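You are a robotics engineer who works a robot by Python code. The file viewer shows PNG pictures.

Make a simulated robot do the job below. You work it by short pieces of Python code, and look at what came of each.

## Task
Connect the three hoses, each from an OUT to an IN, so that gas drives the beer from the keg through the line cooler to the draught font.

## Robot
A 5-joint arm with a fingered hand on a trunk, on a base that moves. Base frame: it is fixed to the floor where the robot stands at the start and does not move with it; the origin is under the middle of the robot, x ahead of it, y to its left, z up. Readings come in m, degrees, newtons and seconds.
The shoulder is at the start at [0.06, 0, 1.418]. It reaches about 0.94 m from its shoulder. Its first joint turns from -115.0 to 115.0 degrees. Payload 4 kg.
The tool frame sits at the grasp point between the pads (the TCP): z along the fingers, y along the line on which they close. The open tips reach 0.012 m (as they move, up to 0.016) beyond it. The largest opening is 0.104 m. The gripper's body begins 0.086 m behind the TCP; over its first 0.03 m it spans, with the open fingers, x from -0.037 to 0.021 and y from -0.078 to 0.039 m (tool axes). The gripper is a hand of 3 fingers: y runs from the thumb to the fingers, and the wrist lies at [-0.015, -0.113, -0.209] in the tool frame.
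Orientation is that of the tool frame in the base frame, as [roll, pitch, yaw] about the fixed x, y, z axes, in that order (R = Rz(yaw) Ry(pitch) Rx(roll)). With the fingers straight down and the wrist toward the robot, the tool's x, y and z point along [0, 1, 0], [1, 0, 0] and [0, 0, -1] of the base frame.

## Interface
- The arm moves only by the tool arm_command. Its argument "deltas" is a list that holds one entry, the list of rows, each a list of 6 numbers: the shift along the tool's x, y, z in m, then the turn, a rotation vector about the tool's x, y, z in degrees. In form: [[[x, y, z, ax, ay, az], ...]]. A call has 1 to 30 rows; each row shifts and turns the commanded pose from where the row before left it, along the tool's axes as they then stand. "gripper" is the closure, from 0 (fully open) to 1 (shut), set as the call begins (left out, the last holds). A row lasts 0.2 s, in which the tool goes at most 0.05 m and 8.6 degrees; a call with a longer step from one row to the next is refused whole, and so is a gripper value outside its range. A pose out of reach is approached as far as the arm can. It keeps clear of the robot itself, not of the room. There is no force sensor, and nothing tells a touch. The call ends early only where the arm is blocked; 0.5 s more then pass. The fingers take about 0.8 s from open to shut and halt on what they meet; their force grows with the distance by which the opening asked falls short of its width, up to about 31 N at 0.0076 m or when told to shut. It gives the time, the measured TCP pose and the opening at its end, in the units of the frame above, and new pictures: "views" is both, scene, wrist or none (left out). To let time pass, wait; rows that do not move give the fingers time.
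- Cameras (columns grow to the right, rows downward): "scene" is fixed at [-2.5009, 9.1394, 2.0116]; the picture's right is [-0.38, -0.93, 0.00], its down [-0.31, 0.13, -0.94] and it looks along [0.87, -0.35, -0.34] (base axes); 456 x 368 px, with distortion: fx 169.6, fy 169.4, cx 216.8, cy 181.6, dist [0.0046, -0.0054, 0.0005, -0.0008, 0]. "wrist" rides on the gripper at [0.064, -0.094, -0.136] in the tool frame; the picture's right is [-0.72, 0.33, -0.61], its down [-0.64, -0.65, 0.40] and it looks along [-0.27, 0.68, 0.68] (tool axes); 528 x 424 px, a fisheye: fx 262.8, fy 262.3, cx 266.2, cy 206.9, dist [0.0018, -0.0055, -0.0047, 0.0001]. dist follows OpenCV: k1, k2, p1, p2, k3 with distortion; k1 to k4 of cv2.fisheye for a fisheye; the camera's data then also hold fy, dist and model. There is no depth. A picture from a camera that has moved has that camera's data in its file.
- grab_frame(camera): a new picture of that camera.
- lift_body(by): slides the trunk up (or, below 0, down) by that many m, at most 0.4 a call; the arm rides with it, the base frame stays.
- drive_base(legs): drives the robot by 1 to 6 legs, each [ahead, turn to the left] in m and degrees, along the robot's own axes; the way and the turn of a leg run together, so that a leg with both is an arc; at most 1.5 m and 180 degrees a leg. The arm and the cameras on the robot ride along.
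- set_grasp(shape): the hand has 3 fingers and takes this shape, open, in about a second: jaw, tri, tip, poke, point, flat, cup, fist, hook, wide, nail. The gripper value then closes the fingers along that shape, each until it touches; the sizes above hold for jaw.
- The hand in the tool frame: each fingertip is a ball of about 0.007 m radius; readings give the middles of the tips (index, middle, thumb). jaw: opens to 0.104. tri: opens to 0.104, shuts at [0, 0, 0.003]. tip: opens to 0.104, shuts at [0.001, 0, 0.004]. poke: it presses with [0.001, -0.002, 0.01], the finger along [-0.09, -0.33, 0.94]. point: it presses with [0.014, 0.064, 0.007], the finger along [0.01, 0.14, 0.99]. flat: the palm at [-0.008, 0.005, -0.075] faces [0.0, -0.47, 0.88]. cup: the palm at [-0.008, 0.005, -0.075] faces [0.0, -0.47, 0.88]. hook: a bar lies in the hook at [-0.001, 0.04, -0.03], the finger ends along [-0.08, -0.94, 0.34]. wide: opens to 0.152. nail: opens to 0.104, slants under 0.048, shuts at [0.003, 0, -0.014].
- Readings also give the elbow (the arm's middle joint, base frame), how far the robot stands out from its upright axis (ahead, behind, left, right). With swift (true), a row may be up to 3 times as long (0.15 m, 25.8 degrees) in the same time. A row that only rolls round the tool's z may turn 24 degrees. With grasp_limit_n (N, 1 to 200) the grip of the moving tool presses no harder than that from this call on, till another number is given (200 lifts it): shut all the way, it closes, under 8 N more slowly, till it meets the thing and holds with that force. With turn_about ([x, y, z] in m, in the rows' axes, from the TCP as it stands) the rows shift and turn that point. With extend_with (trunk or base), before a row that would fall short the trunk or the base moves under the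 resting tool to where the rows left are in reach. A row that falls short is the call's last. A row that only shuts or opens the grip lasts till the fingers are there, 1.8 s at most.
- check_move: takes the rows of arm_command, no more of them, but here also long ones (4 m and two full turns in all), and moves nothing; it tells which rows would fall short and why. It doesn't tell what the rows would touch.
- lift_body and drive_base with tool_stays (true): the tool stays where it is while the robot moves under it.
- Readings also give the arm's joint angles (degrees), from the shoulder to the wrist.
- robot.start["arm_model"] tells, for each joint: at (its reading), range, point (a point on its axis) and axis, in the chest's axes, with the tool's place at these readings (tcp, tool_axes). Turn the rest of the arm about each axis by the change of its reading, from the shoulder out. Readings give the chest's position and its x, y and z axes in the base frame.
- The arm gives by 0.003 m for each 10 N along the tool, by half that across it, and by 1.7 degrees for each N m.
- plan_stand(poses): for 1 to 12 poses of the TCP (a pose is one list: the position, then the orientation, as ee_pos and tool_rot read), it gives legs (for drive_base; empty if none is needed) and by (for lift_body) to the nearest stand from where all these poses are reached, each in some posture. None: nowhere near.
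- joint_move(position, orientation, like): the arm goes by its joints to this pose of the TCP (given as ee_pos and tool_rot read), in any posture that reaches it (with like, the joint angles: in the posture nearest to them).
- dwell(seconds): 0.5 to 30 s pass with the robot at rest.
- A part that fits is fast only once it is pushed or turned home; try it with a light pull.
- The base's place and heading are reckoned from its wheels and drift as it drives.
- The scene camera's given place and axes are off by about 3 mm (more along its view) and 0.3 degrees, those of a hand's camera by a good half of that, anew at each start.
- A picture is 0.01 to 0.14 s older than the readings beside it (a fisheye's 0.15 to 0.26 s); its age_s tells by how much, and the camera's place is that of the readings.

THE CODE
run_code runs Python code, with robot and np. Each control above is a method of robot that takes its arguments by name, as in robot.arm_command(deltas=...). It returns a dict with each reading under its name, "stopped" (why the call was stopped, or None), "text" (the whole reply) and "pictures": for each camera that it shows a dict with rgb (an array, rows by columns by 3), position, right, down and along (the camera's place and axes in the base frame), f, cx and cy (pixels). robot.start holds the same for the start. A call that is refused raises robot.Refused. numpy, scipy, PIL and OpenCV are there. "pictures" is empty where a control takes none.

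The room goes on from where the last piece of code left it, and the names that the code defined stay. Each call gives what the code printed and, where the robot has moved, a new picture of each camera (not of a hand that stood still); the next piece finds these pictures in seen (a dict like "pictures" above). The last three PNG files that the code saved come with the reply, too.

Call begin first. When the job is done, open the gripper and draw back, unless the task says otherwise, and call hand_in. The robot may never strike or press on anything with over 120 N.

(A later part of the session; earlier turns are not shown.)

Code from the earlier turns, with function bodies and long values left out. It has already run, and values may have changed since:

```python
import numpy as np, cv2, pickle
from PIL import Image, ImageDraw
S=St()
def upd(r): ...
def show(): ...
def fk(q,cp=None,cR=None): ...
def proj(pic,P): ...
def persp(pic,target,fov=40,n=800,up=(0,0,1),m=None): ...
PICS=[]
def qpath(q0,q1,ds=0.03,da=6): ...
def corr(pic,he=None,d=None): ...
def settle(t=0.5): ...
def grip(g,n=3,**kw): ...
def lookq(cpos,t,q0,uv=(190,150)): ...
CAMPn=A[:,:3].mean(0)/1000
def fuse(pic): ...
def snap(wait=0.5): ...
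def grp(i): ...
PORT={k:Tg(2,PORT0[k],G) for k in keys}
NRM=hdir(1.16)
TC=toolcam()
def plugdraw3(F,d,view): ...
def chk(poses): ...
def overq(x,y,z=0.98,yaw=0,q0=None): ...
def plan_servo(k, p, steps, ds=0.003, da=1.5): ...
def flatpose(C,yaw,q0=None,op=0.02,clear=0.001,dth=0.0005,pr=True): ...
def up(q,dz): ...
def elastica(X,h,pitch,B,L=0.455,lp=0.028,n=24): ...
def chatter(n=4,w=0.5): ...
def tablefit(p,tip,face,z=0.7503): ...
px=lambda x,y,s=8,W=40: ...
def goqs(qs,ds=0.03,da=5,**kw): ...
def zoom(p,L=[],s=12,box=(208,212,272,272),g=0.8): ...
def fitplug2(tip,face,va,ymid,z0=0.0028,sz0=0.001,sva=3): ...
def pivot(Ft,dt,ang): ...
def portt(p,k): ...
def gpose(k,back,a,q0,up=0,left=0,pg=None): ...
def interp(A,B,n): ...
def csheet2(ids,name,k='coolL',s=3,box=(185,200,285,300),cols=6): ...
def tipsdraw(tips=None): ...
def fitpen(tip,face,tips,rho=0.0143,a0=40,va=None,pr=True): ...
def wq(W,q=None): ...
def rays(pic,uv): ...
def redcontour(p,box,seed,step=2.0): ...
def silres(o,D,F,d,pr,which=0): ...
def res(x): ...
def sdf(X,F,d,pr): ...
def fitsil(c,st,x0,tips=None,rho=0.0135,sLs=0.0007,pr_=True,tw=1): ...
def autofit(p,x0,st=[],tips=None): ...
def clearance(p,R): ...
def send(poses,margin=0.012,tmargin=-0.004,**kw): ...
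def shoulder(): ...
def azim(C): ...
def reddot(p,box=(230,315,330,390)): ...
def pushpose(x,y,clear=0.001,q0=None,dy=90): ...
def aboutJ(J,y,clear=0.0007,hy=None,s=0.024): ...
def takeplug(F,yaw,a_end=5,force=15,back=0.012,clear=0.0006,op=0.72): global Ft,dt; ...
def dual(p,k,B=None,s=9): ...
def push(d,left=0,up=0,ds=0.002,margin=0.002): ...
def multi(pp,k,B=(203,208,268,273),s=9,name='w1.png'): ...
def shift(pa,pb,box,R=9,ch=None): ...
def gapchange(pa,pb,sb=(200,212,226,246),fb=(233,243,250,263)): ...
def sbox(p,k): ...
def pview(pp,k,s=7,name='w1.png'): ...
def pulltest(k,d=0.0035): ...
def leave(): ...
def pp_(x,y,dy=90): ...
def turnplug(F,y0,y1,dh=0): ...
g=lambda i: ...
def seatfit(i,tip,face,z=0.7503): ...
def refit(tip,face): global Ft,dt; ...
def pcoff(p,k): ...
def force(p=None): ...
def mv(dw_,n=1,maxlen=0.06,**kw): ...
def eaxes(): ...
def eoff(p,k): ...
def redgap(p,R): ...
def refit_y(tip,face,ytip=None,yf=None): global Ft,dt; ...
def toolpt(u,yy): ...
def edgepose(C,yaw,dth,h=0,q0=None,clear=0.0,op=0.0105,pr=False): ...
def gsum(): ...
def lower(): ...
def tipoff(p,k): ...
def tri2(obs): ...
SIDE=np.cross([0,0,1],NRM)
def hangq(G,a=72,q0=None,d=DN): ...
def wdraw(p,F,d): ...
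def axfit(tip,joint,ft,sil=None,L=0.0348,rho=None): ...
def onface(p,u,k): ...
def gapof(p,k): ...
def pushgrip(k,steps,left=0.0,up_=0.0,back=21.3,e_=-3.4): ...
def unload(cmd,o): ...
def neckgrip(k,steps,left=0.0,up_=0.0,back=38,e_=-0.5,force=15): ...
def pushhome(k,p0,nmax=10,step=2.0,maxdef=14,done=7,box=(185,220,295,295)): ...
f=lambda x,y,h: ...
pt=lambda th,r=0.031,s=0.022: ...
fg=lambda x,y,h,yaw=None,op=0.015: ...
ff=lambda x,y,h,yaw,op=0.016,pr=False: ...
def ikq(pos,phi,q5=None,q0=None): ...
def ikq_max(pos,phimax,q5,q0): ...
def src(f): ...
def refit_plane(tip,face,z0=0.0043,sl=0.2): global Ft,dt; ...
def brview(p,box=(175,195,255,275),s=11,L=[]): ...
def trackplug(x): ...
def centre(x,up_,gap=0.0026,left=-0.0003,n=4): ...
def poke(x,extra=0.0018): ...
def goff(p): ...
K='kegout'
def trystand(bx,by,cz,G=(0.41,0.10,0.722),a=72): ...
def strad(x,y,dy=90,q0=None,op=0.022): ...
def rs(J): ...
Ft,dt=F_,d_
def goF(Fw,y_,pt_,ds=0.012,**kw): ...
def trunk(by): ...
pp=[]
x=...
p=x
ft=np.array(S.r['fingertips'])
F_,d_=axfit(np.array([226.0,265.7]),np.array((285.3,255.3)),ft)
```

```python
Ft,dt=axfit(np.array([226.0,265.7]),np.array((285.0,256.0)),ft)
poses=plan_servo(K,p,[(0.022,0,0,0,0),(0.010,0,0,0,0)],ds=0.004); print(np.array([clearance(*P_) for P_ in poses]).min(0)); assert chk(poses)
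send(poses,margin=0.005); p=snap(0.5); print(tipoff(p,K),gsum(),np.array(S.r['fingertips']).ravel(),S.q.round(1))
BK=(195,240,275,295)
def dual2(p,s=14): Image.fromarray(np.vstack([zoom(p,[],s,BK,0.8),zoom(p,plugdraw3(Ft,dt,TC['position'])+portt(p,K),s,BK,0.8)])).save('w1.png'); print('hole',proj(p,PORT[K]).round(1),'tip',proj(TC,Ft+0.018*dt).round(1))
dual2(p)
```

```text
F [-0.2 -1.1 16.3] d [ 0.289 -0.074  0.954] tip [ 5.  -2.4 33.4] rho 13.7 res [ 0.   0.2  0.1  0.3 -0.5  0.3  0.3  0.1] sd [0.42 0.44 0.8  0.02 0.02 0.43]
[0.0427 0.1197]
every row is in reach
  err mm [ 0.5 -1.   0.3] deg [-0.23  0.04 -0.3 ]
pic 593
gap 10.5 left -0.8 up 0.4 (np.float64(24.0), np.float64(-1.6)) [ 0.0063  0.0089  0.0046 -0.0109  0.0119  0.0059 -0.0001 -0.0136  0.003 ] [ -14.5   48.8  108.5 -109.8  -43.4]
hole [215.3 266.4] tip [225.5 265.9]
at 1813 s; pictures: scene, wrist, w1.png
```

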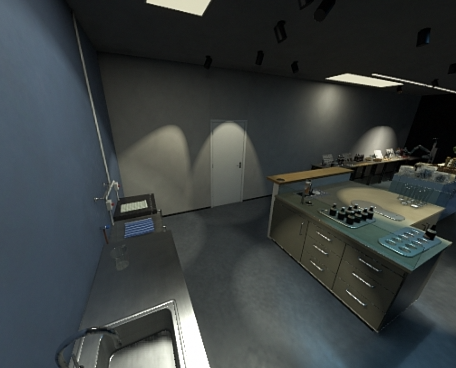

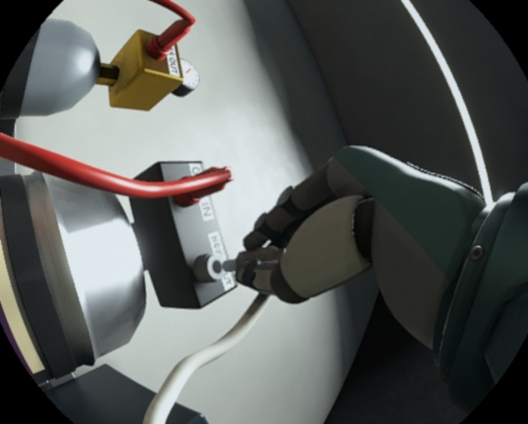

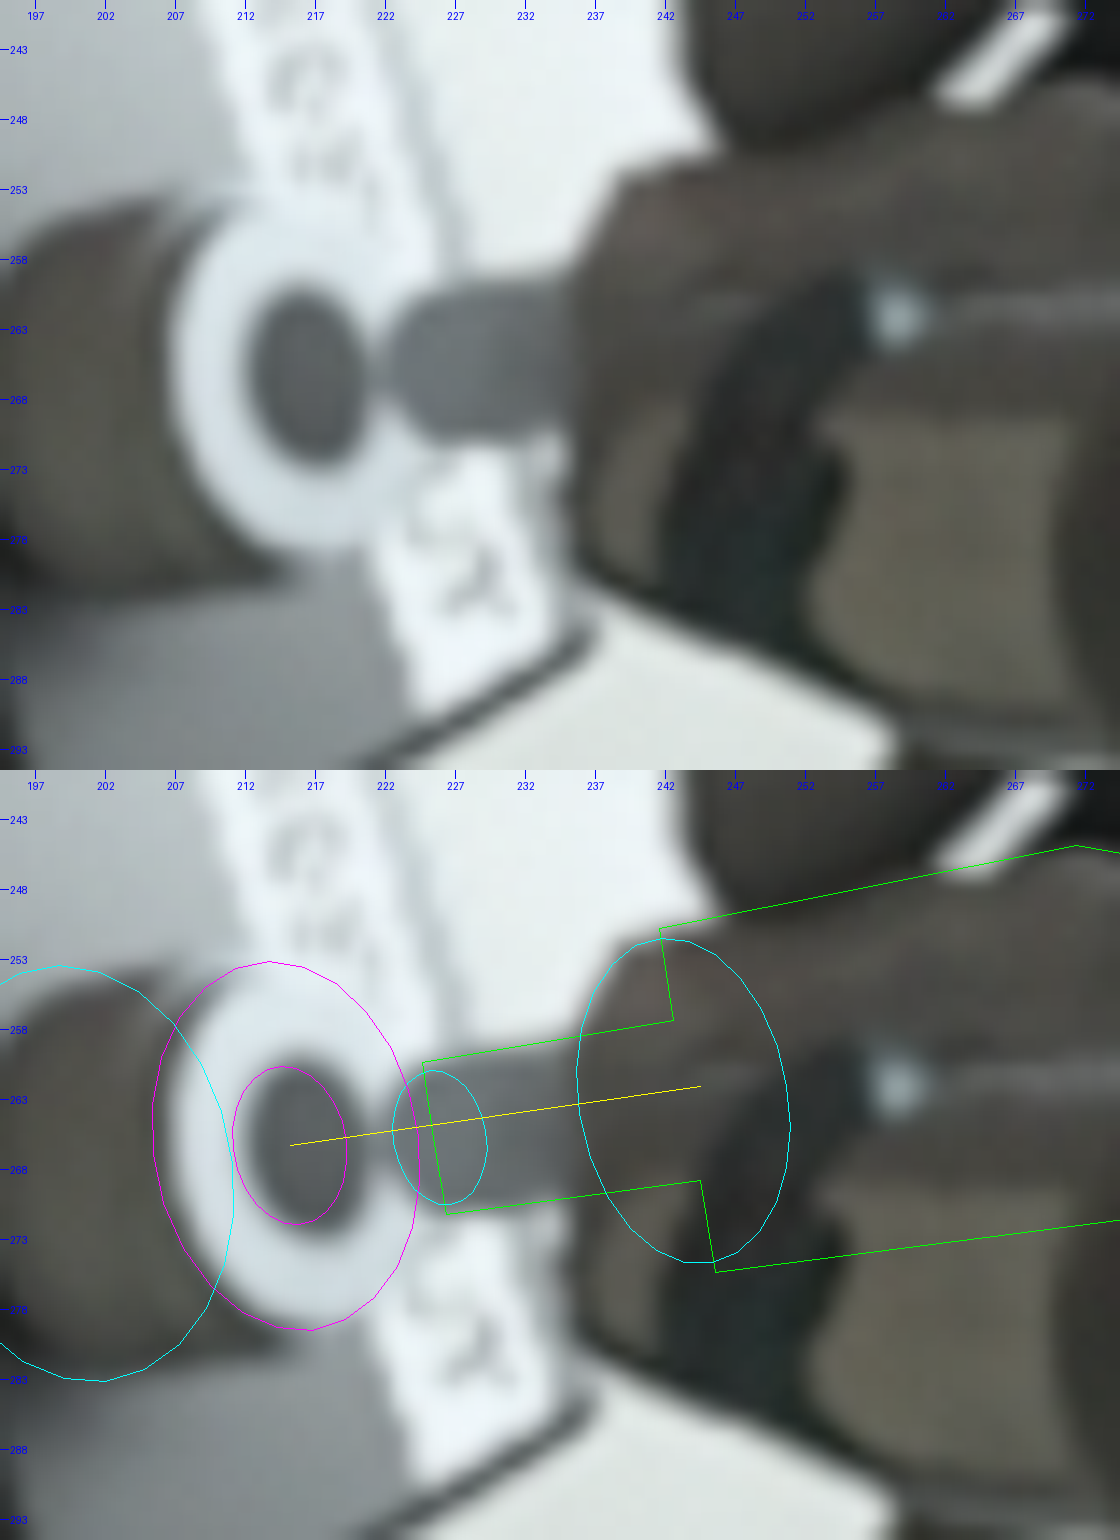

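```python
H=onface(p,(216.5,266.4),K); d_=H-PORT[K]; L_,U_=d_@SIDE,d_[2]; print(L_*1000,U_*1000)
poses=plan_servo(K,p,[(0.006,None,None,L_*0.6,U_*0.6),(0.0025,None,None,L_*0.6,U_*0.6)],ds=0.002); assert chk(poses)
send(poses,margin=0.005); p=snap(0.5); print(tipoff(p,K),gsum(),np.array(S.r['fingertips']).ravel()); dual2(p)
```

```text
-0.4438122284368553 1.259156487781965
every row is in reach
  err mm [ 0.6 -1.5  0.2] deg [ 0.32 -0.12  0.15]
pic 594
gap 1.5 left -0.6 up 0.6 (np.float64(24.0), np.float64(-1.6)) [ 0.0063  0.0089  0.0046 -0.0109  0.0119  0.0059 -0.0001 -0.0136  0.003 ]
hole [223.4 265.6] tip [225.5 265.9]
at 1815 s; pictures: scene, wrist, w1.png
```

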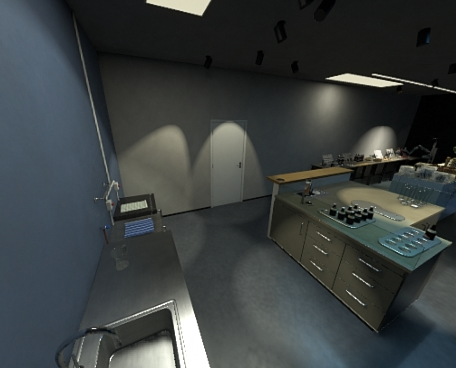

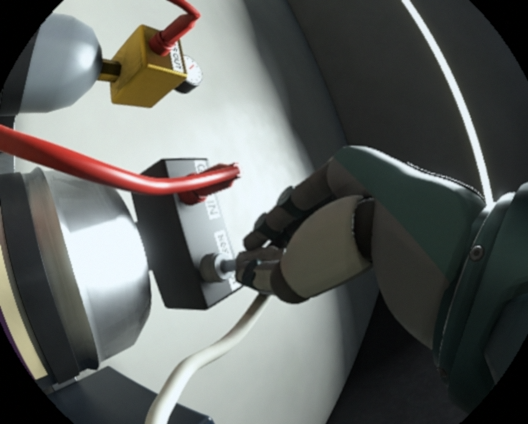

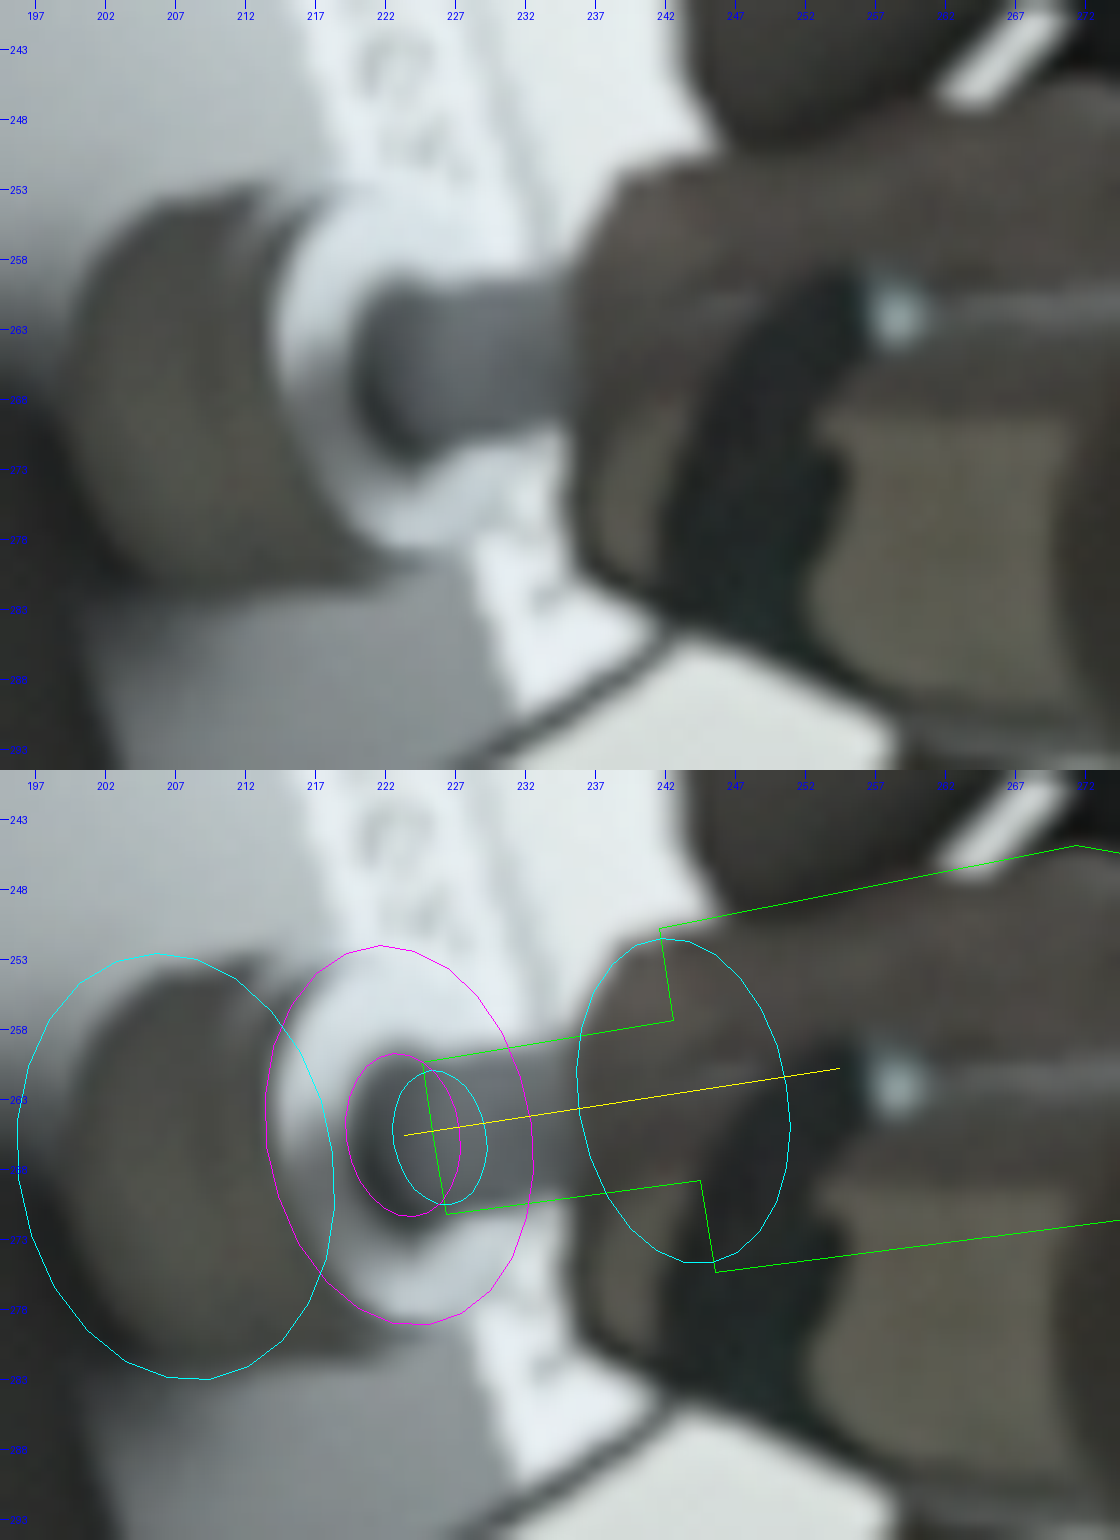

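```python
pp=[p]; g0=gapof(p,K); c_=0
for i in range(3):
    mv(NRM*0.002,1); c_+=2; y=snap(0.5); pp.append(y); sf,c2=shift(p,y,(234,247,250,262),5); ss,c3=shift(p,y,(197,252,218,284),12)
    print(c_,tipoff(y,K),gsum(),'plug shift',sf,round(float(c2),2),'socket shift',ss,round(float(c3),2))
    if c_-(g0-gapof(y,K))>2.2 or np.abs(sf).max()>1.5: break
multi(pp,K,B=(200,240,255,290),s=8)
```

```text
pic 595
2 gap -0.0 left -0.2 up -0.1 (np.float64(23.5), np.float64(-1.8)) plug shift [-0.25  0.25] 1.0 socket shift [ 2.25 -0.5 ] 0.99
pic 596
4 gap -1.2 left -0.4 up -0.4 (np.float64(23.7), np.float64(-1.7)) plug shift [-1.  0.] 0.99 socket shift [ 3.5 -1.5] 0.99
pic 597
6 gap -3.7 left -0.4 up 0.1 (np.float64(23.7), np.float64(-1.7)) plug shift [-1.    0.25] 0.98 socket shift [ 5.  -1.5] 0.99
at 1818 s; pictures: scene, wrist, w1.png
```

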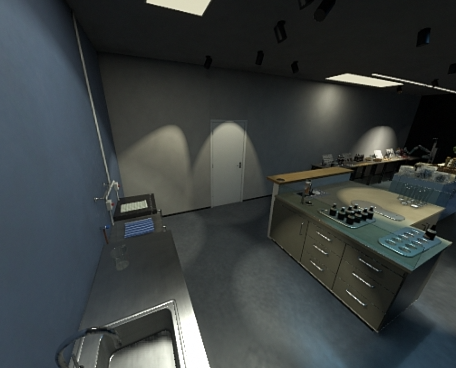

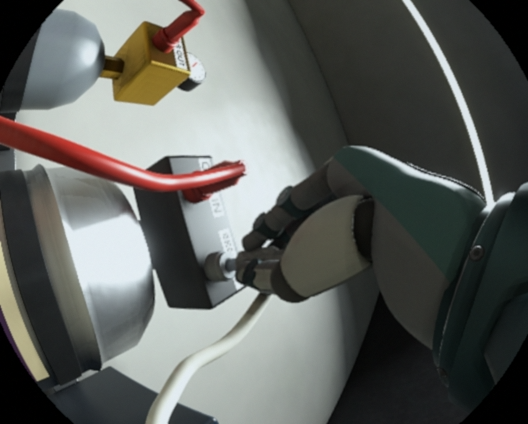

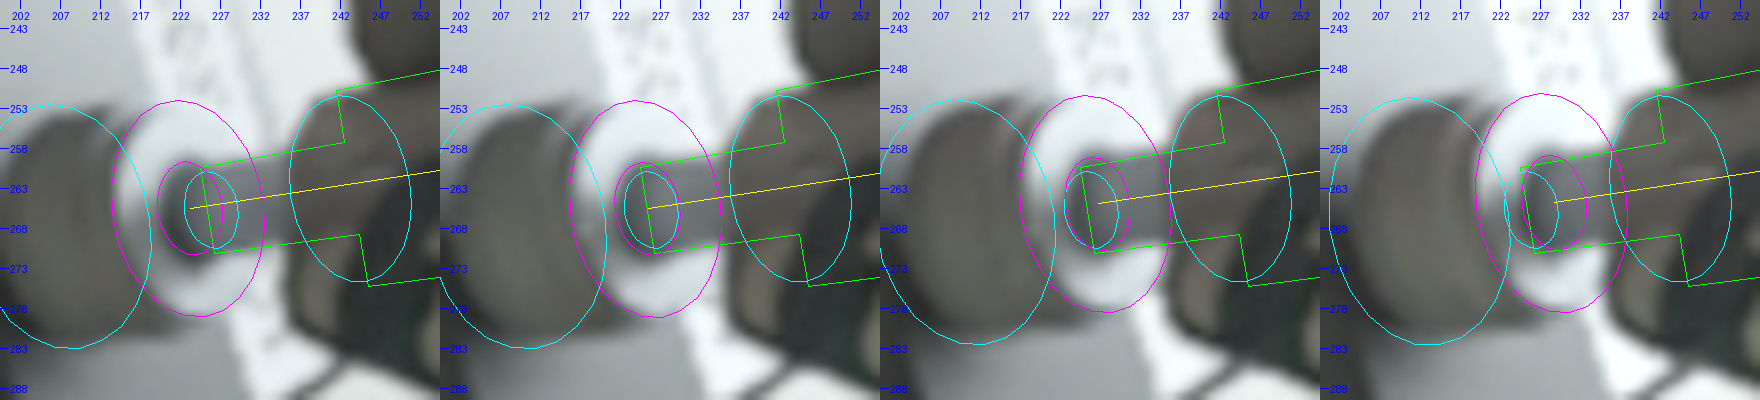

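```python
pp=[y]; x=y
for i in range(5):
    mv(NRM*0.002,1); c_+=2; y=snap(0.5); pp.append(y); sf,c2=shift(x,y,(240,247,262,262),5); ss,c3=shift(x,y,(202,252,220,284),14)
    print(c_,tipoff(y,K),'lag %.1f'%(c_-(g0-gapof(y,K))),gsum(),'plug shift',sf,round(float(c2),2),'socket shift',ss,round(float(c3),2))
    if c_-(g0-gapof(y,K))>2.8 or np.abs(sf).max()>2: break
multi(pp[-4:],K,B=(205,238,265,290),s=8)
```

```text
pic 598
8 gap -4.7 left -0.5 up 0.9 lag 1.7 (np.float64(23.7), np.float64(-1.7)) plug shift [0. 0.] 1.0 socket shift [1.   0.25] 1.0
pic 599
10 gap -7.0 left -1.0 up -0.2 lag 1.5 (np.float64(23.7), np.float64(-1.7)) plug shift [0. 0.] 1.0 socket shift [ 4.  -0.5] 0.99
pic 600
12 gap -8.2 left -0.6 up 0.5 lag 2.3 (np.float64(23.7), np.float64(-1.7)) plug shift [0. 0.] 1.0 socket shift [ 5. -1.] 0.99
pic 601
14 gap -9.9 left -0.6 up 1.2 lag 2.6 (np.float64(23.7), np.float64(-1.7)) plug shift [0.   0.25] 0.99 socket shift [ 6.75 -0.75] 0.98
pic 602
16 gap -11.0 left 0.1 up 0.1 lag 3.5 (np.float64(23.7), np.float64(-1.7)) plug shift [0.  0.5] 0.99 socket shift [ 7.25 -0.75] 0.98
at 1824 s; pictures: scene, wrist, w1.png
```

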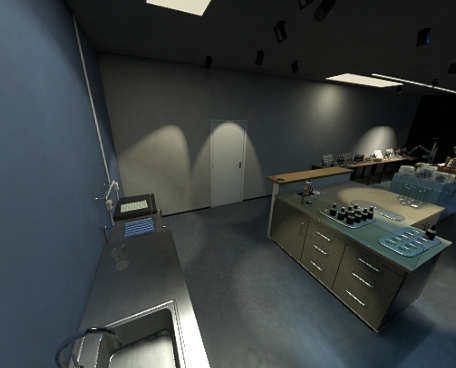

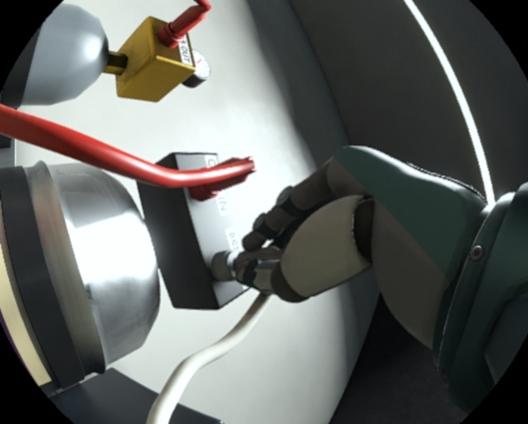

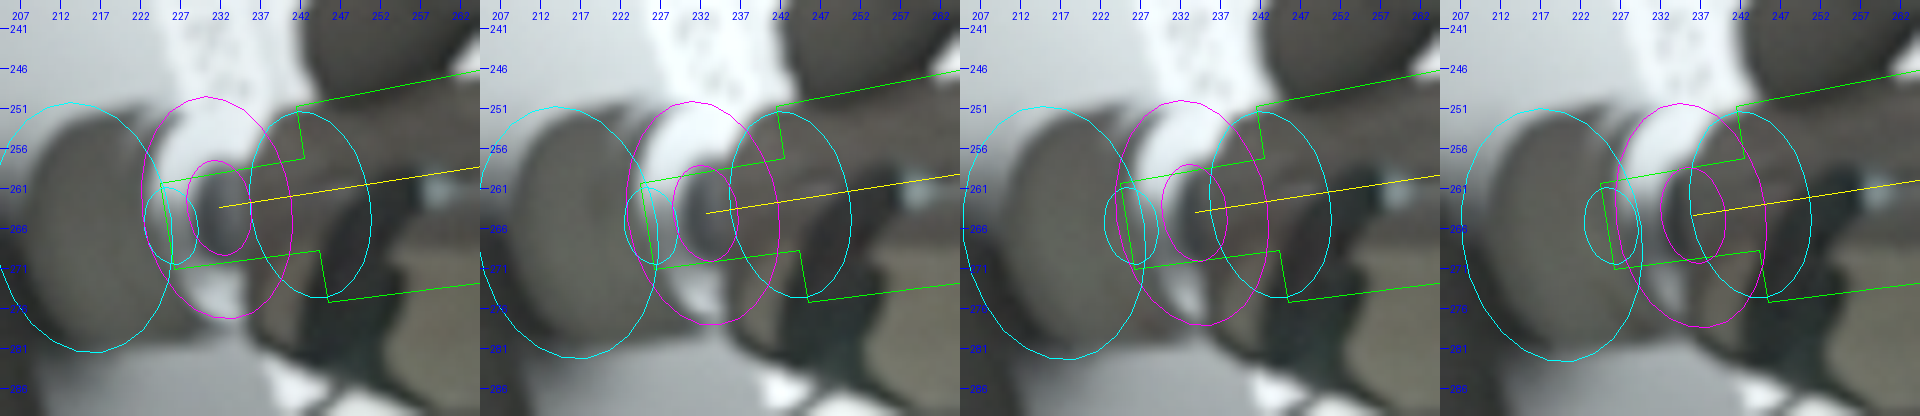

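```python
grip(1,3,grasp_limit_n=30); p0=snap(0); print(tipoff(p0,K),gsum(),np.array(S.r['fingertips']).ravel())
cmd,o=pushhome(K,p0,nmax=7,maxdef=9.5,done=5.5,box=(200,230,290,295))
```

```text
opening 0.0038 [ 0.0062  0.0084  0.0045 -0.0132  0.0108  0.0054 -0.0015 -0.0132  0.0032]
pic 603
gap -11.6 left 1.0 up -0.6 (np.float64(22.8), np.float64(-1.8)) [ 0.0062  0.0084  0.0045 -0.0132  0.0108  0.0054 -0.0015 -0.0132  0.0032]
pic 604
[ 2.  -0.3  0. ] moved -0.3 e -0.7 y 0.5 0.0035 [ 0.0073  0.0117 -0.0132]
pic 605
[ 4.  -0.6  0. ] moved 0.7 e -1.4 y 0.1 0.0032 [ 0.0073  0.0125 -0.0132]
pic 606
[ 6.  -0.9  0. ] moved 3.6 e -0.6 y 0.9 0.0031 [ 0.0073  0.0125 -0.0132]
pic 607
[ 8.  -1.2  0. ] moved 5.5 e -1.0 y 0.0 0.0031 [ 0.0073  0.0125 -0.0132]
at 1827 s; pictures: scene, wrist, w1.png
```

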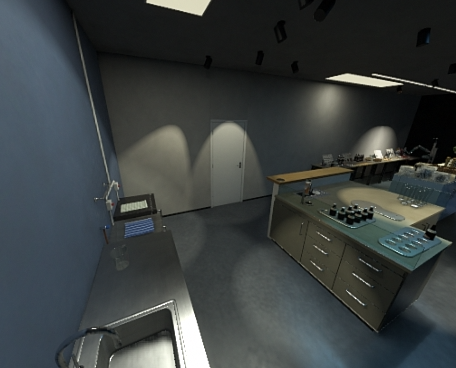

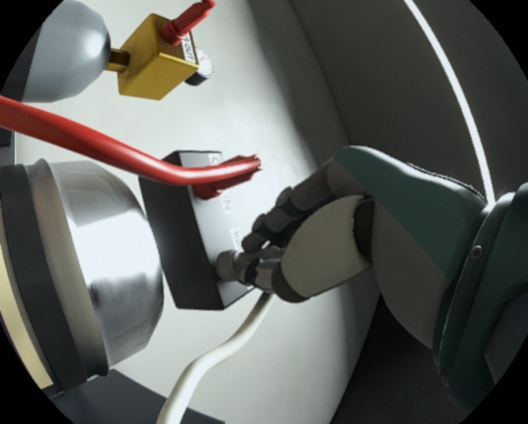

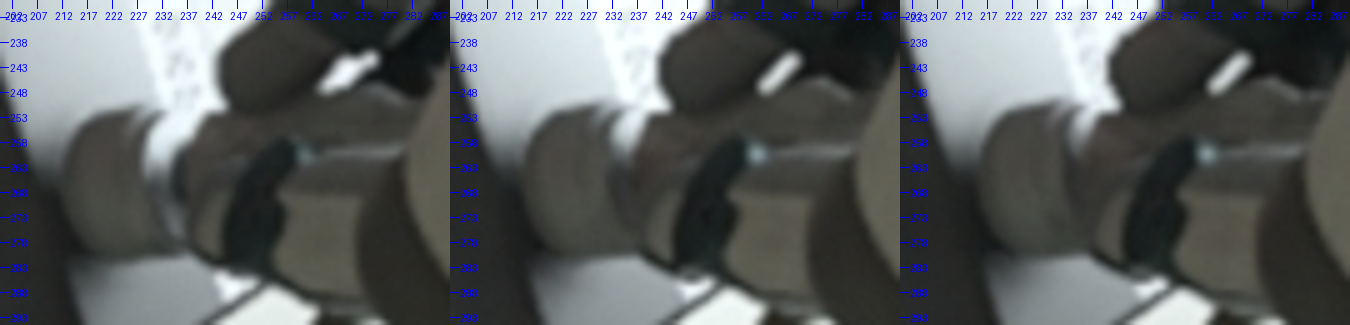

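```python
p1=snap(0); print(tipoff(p1,K))
cmd2,o2=pushhome(K,p1,nmax=3,maxdef=4.5,done=3,box=(200,230,290,295)); print(tipoff(corr(fuse(PICS[-1])),K))
Image.fromarray(np.hstack([zoom(x,[],9,(205,232,285,292),0.5) for x in (p1,PICS[-1])])).save('w1.png')
```

```text
pic 608
gap -17.2 left 0.1 up -0.1
pic 609
[ 2.  -0.3  0. ] moved 0.3 e -0.1 y -0.1 0.0031 [ 0.0073  0.0125 -0.0132]
pic 610
[ 4.  -0.6  0. ] moved 0.5 e 0.1 y 0.2 0.0032 [ 0.0073  0.011  -0.0132]
pic 611
[ 6.  -0.9  0. ] moved 0.5 e -0.1 y 0.4 0.0033 [ 0.0064  0.011  -0.0132]
gap -17.6 left 0.2 up 0.3
at 1828 s; pictures: scene, wrist, w1.png
```

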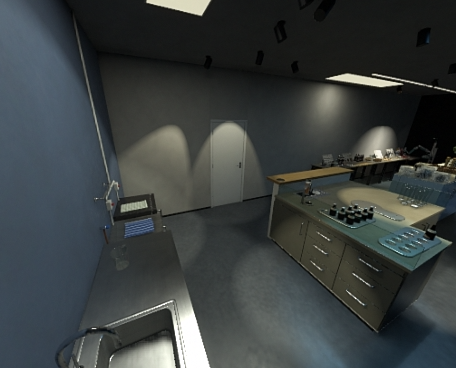

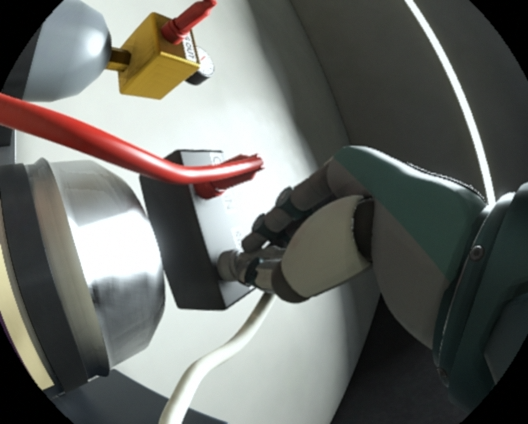

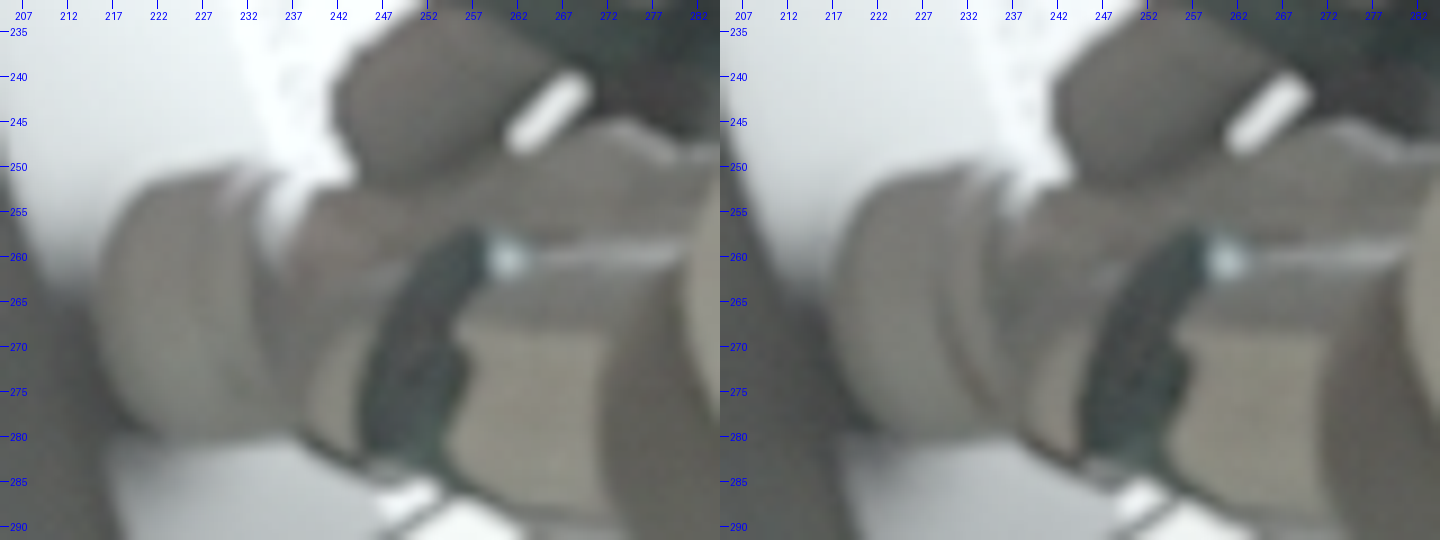

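```python
e,y_=eaxes(); lag=(16+8+6)-(g0-gapof(corr(fuse(PICS[-1])),K)); print('lag',lag); assert 6<lag<14
mv((-(lag-0.8)*NRM+1.5*e)/1000,4); pa=snap(0.5); print(tipoff(pa,K))
grip(1,2,grasp_limit_n=20)
mv(-NRM*0.004,2); pb=snap(0.5); print(tipoff(pb,K))
mv(NRM*0.0035,2); grip(0.66,4); pc=snap(0.5); print(tipoff(pc,K))
Image.fromarray(np.hstack([zoom(x,[],7,(205,232,290,292),0.5) for x in (pa,pb,pc)])).save('w1.png')
```

```text
lag 10.832894025475543
pic 612
gap -16.2 left -1.0 up -0.5
opening 0.002 [ 0.0066  0.0058  0.0046 -0.0124  0.0114  0.0064 -0.001  -0.0137  0.0029]
pic 613
gap -15.2 left -0.1 up 0.8
opening 0.0357 [ 0.0061  0.0251  0.004  -0.0114  0.0239  0.0042 -0.0001 -0.0268  0.0024]
pic 614
gap -16.9 left -1.6 up 1.8
at 1835 s; pictures: scene, wrist, w1.png
```

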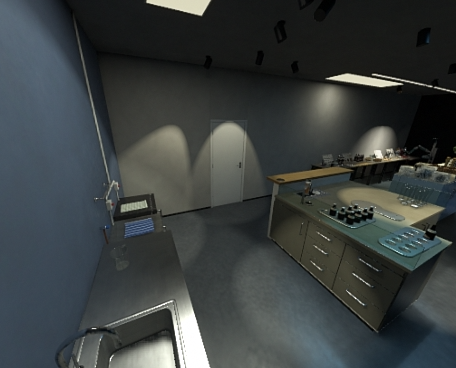

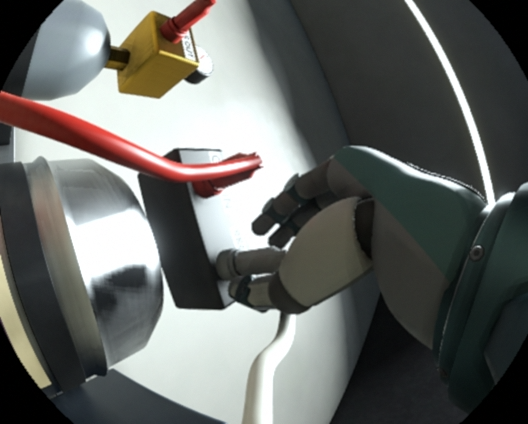

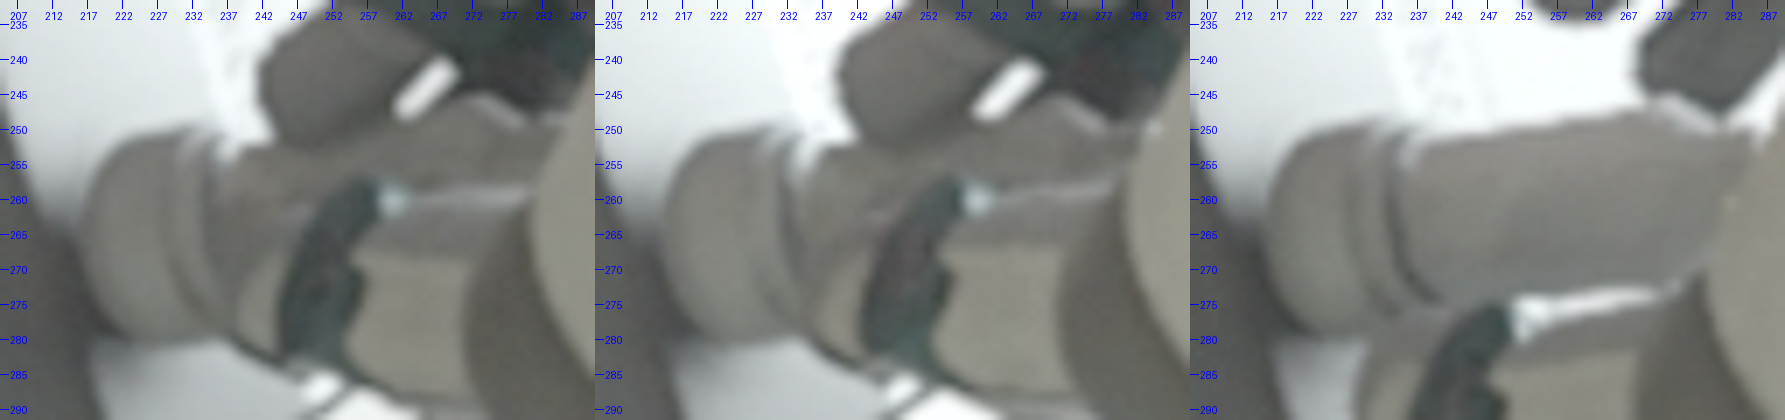

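```python
Ft0,dt0=Ft.copy(),dt.copy()
goF(PORT[K]-NRM*0.028+SIDE*0.002,0.9,0,ds=0.006); x1=snap(0.5)
goF(PORT[K]-NRM*0.06+SIDE*0.008+[0,0,0.0],0.9,-3,ds=0.008); x2=snap(0.5)
Image.fromarray(np.hstack([zoom(x,[],4,(140,190,340,380),0.7) for x in (x1,x2)])).save('w1.png')
```

```text
every row is in reach
  err mm [ 2.3  1.1 -1.4] deg [-0.26  0.22 -0.08]
[ -14.7   49.   108.1 -109.4  -43.5] (np.float64(50.8), np.float64(-0.9))
pic 615
every row is in reach
  err mm [-0.2 -0.8  1.4] deg [ 0.1  -0.17  0.1 ]
[ -16.    44.2  116.7 -110.2  -45.3] (np.float64(49.8), np.float64(-0.4))
pic 616
at 1840 s; pictures: scene, wrist, w1.png
```

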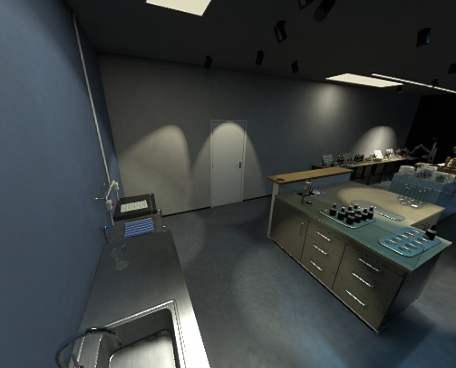

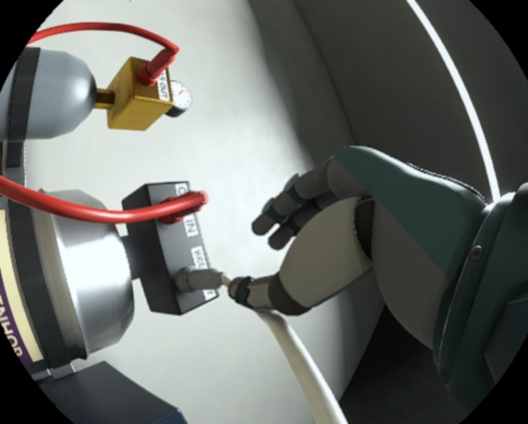

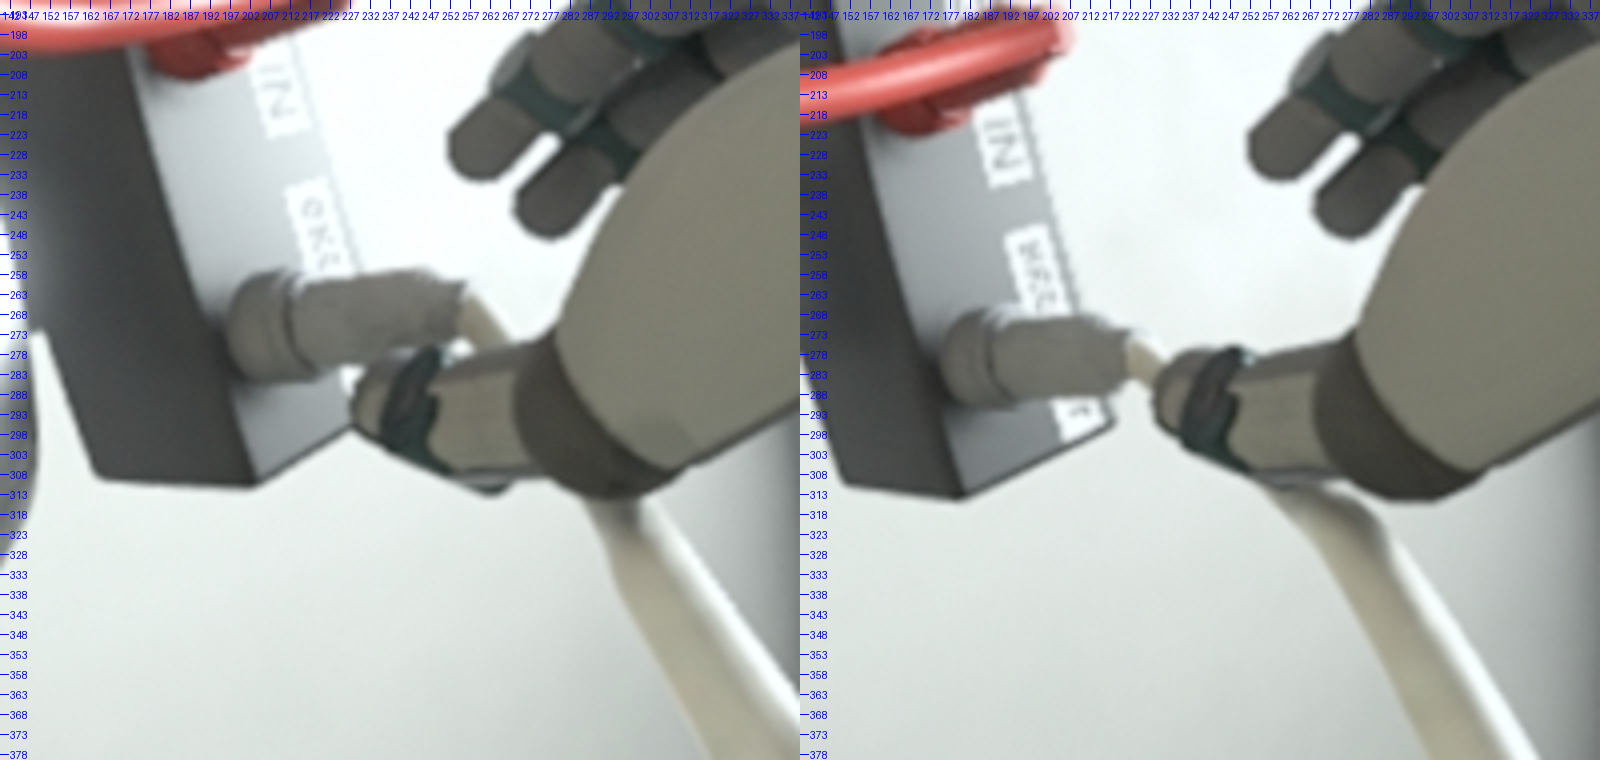

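```python
goF((0.775,0.025,1.025),6,-14,ds=0.008); x1=snap(0.5)
goF((0.72,0.07,1.03),14,-30,ds=0.01); x2=snap(1.0)
Image.fromarray(np.hstack([np.array(x['rgb']) for x in (x1,x2)])).resize((1584,636)).save('w1.png')
```

```text
every row is in reach
  err mm [-0.5 -0.8  0.5] deg [-0.33 -0.25 -0.32]
[-19.4  33.7 126.8 -99.1 -42.6] (np.float64(50.6), np.float64(-0.8))
pic 617
every row is in reach
  err mm [-0.5  0.7 -1.1] deg [0.06 0.2  0.04]
[-25.   16.4 137.1 -76.4 -37.1] (np.float64(50.6), np.float64(-0.8))
pic 618
at 1847 s; pictures: scene, wrist, w1.png
```

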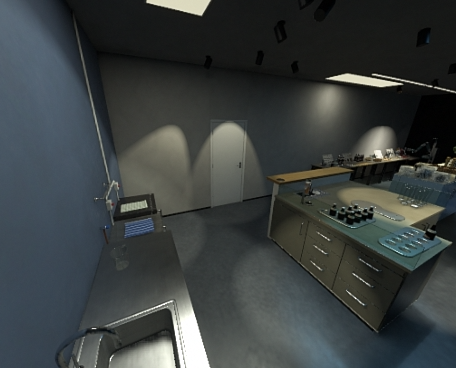

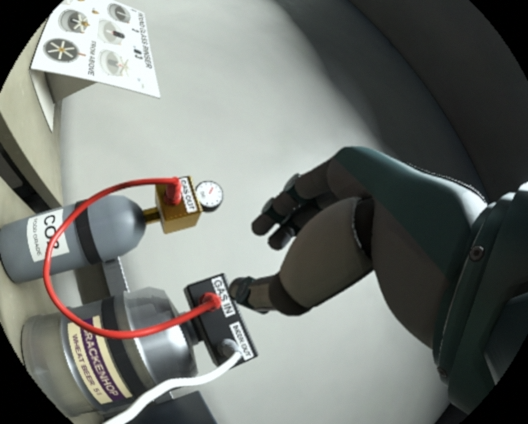

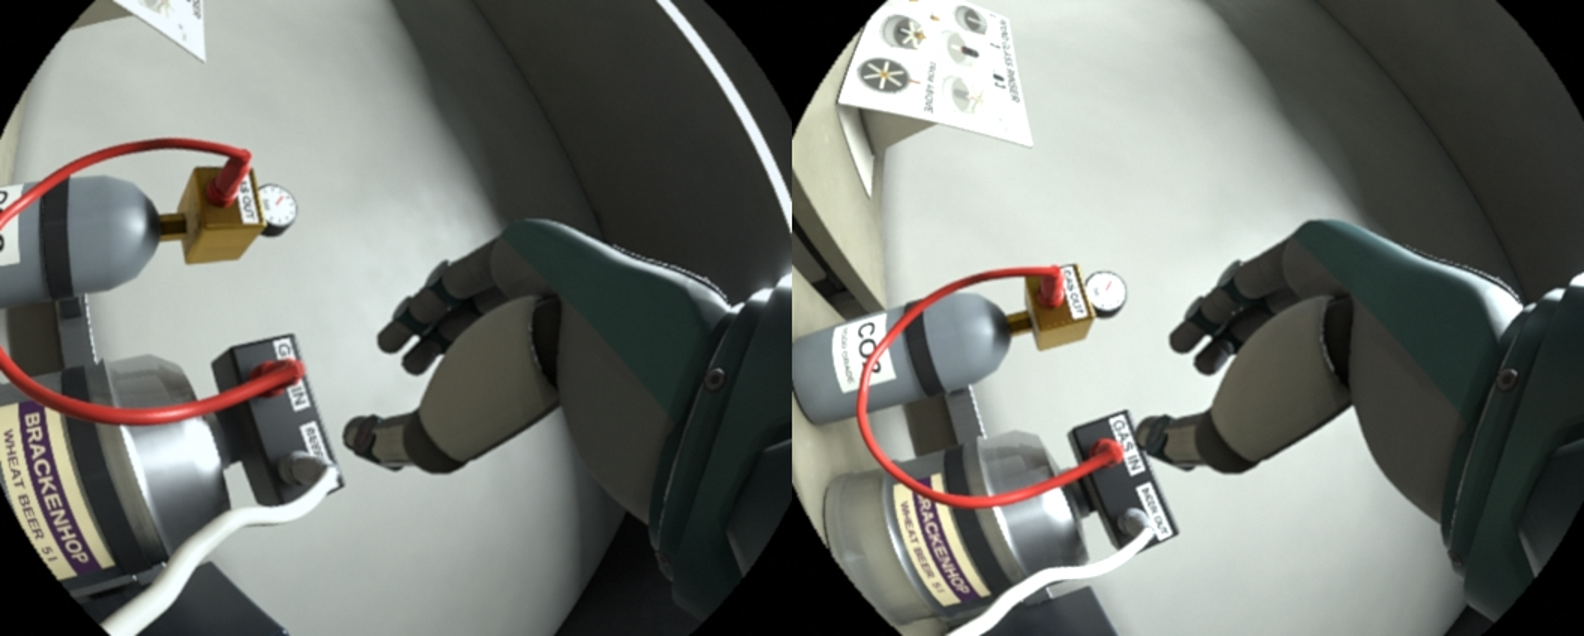

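```python
upd(robot.lift_body(by=0.31)); settle(); show()
q=lookq((0.50,-0.12,1.15),(0.87,-0.12,0.88),[0,20,120,-20,30],uv=(200,170)); P_,R_=fk(q); print(clearance(P_,R_))
poses=qpath(S.q,q,0.03,6); print(len(poses),np.array([clearance(*x) for x in poses]).min(0), np.array([x[0] for x in poses]).round(2)[::3]); chk(poses)
```

```text
t 1851.6 p [0.7043 0.0717 1.3434] rpy [111.0, 36.0, 104.7] q [-25.1  16.  137.1 -76.  -37.1] op 0.0352 base [ 0.1289 -0.1491 -0.8   ] chest [ 0.1283 -0.1501  1.3107]
look [  2.8  29.2 140.5 -39.8 -33.3] 0.0 tcp [ 0.6417 -0.1863  1.0667] cam [ 0.5  -0.12  1.15]
(np.float64(0.2078296461200565), np.float64(0.3131477080065972))
14 [0.1407 0.3131] [[ 0.71  0.05  1.32]
 [ 0.72 -0.    1.26]
 [ 0.71 -0.06  1.19]
 [ 0.69 -0.12  1.14]
 [ 0.66 -0.17  1.08]]
every row is in reach
at 1852 s; pictures: scene, wrist
```

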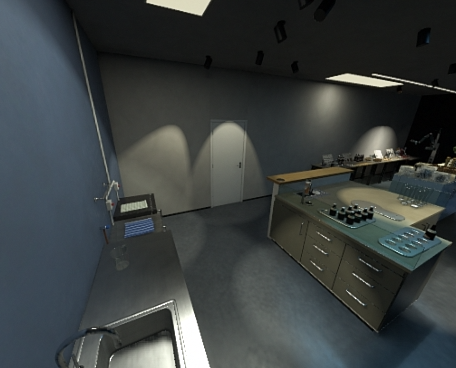

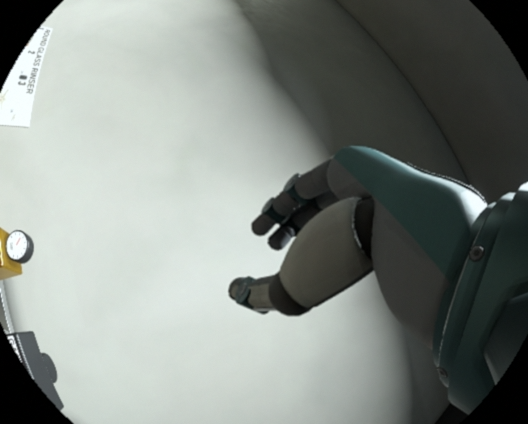

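```python
q=lookq((0.50,-0.12,1.17),(0.87,-0.12,0.88),[0,20,120,-20,60],uv=(170,130)); P_,R_=fk(q); print(clearance(P_,R_))
poses=qpath(S.q,q,0.03,6); cl=np.array([clearance(*x) for x in poses]).min(0); print(cl); assert cl[1]>0.25 and cl[0]>0.08
for i in range(0,len(poses),28): send(poses[i:i+28])
p=snap(1.0); Image.fromarray(np.array(persp(p,(0.86,-0.12,0.89),fov=105,n=1100)[0] if isinstance(persp(p,(0.86,-0.12,0.89),fov=105,n=100),tuple) else persp(p,(0.86,-0.12,0.89),fov=105,n=1100))).save('w1.png')
```

```text
look [  9.7  31.6 145.  -38.6  11.9] 0.003 tcp [ 0.5878 -0.2022  1.0326] cam [ 0.5048 -0.1246  1.1687]
(np.float64(0.25481824367206274), np.float64(0.27923130417582365))
[0.1461 0.2792]
  err mm [-1.7  0.5  1.3] deg [ 0.16  0.03 -0.19]
pic 619
at 1856 s; pictures: scene, wrist, w1.png
```

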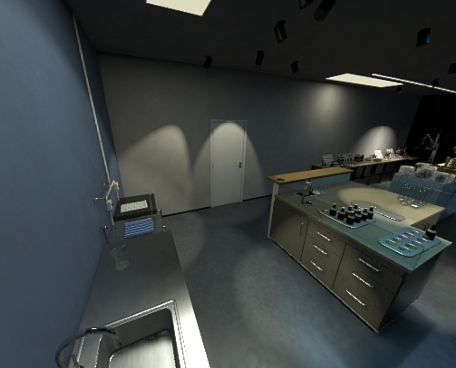

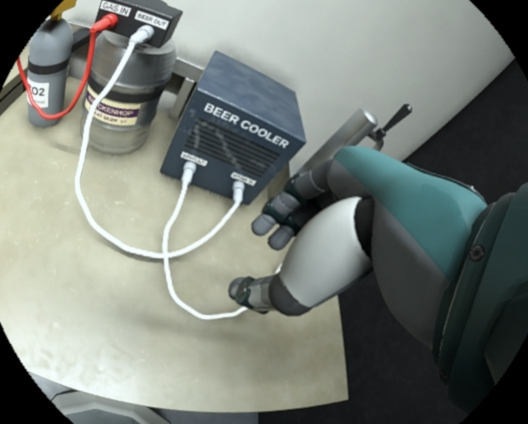

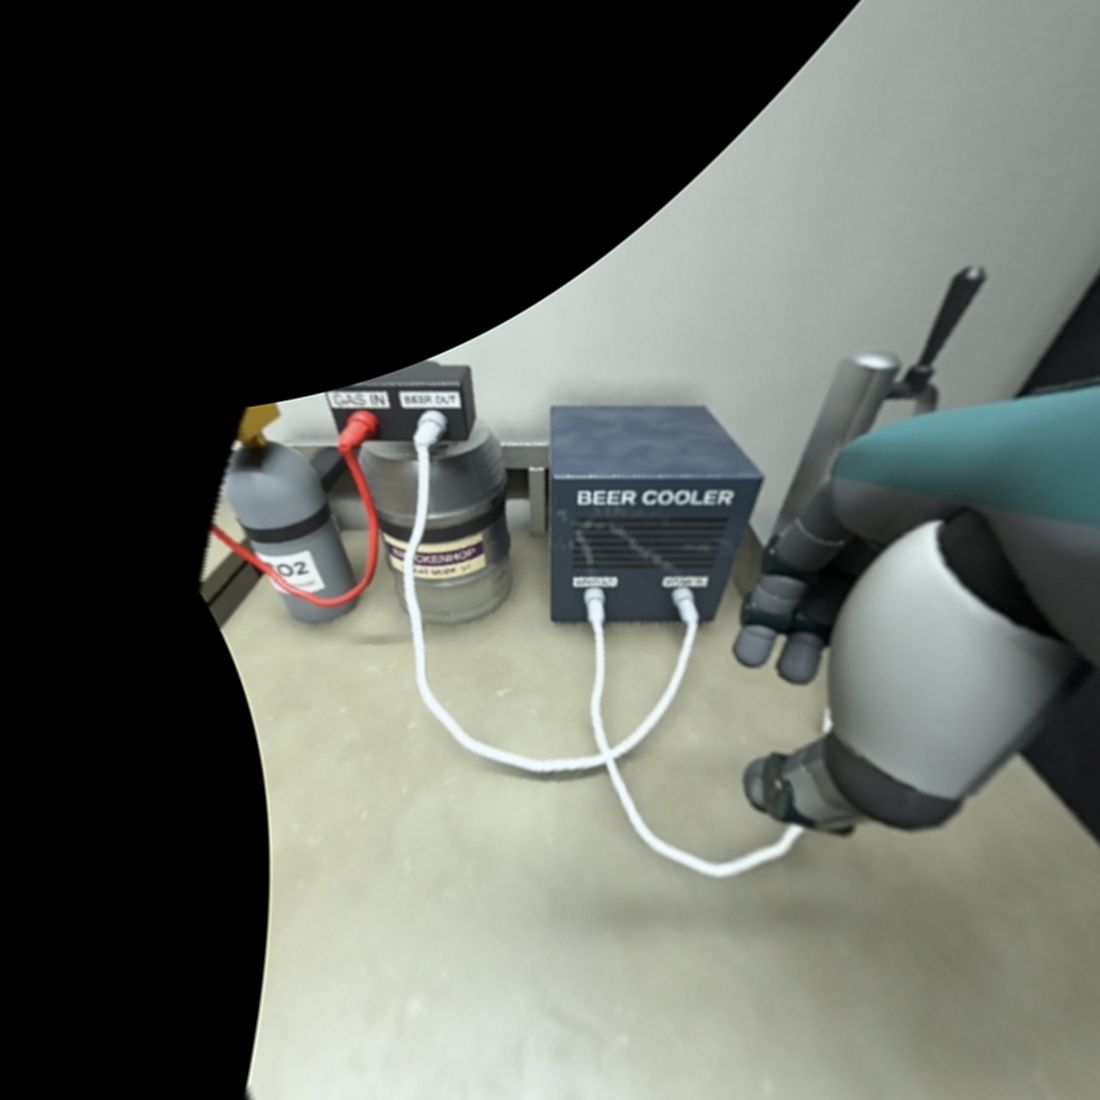

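```python
q1=overq(0.68,-0.08,1.16,yaw=10); q2=overq(0.79,0.0,1.115,yaw=0)
for q in (q1,q2):
    P_,R_=fk(q); print(q.round(1),P_.round(3),np.round(clearance(P_,R_),3),(P_+R_@CAMPn).round(3))
poses=qpath(S.q,q1,0.03,6)+qpath(q1,q2,0.02,5); cl=np.array([clearance(*x) for x in poses]).min(0); print(len(poses),cl); assert cl[0]>0.03 and cl[1]>0.25
assert chk(poses); send(poses); p=snap(1.0)
ims=[]
for k in ('gasout','kegin','kegout'):
    u=proj(p,PORT[k]-NRM*0.008).round().astype(int); print(k,u); ims.append(zoom(p,[],7,(u[0]-40,u[1]-40,u[0]+40,u[1]+40),0.8))
Image.fromarray(np.hstack(ims)).save('w1.png')
```

```text
[ -4.8  27.3 102.8  49.9  84. ] [ 0.68 -0.08  1.16] [0.187 0.397] [ 0.744 -0.076  1.325]
[-12.   48.3  74.1  57.6 101.2] [ 0.79  -0.     1.115] [0.066 0.352] [ 0.854 -0.007  1.28 ]
21 [0.066  0.2806]
every row is in reach
  err mm [ 0.9  0.  -0.4] deg [0.  0.2 0.2]
pic 620
gasout [ 82 329]
kegin [150 230]
kegout [190 180]
at 1862 s; pictures: scene, wrist, w1.png
```

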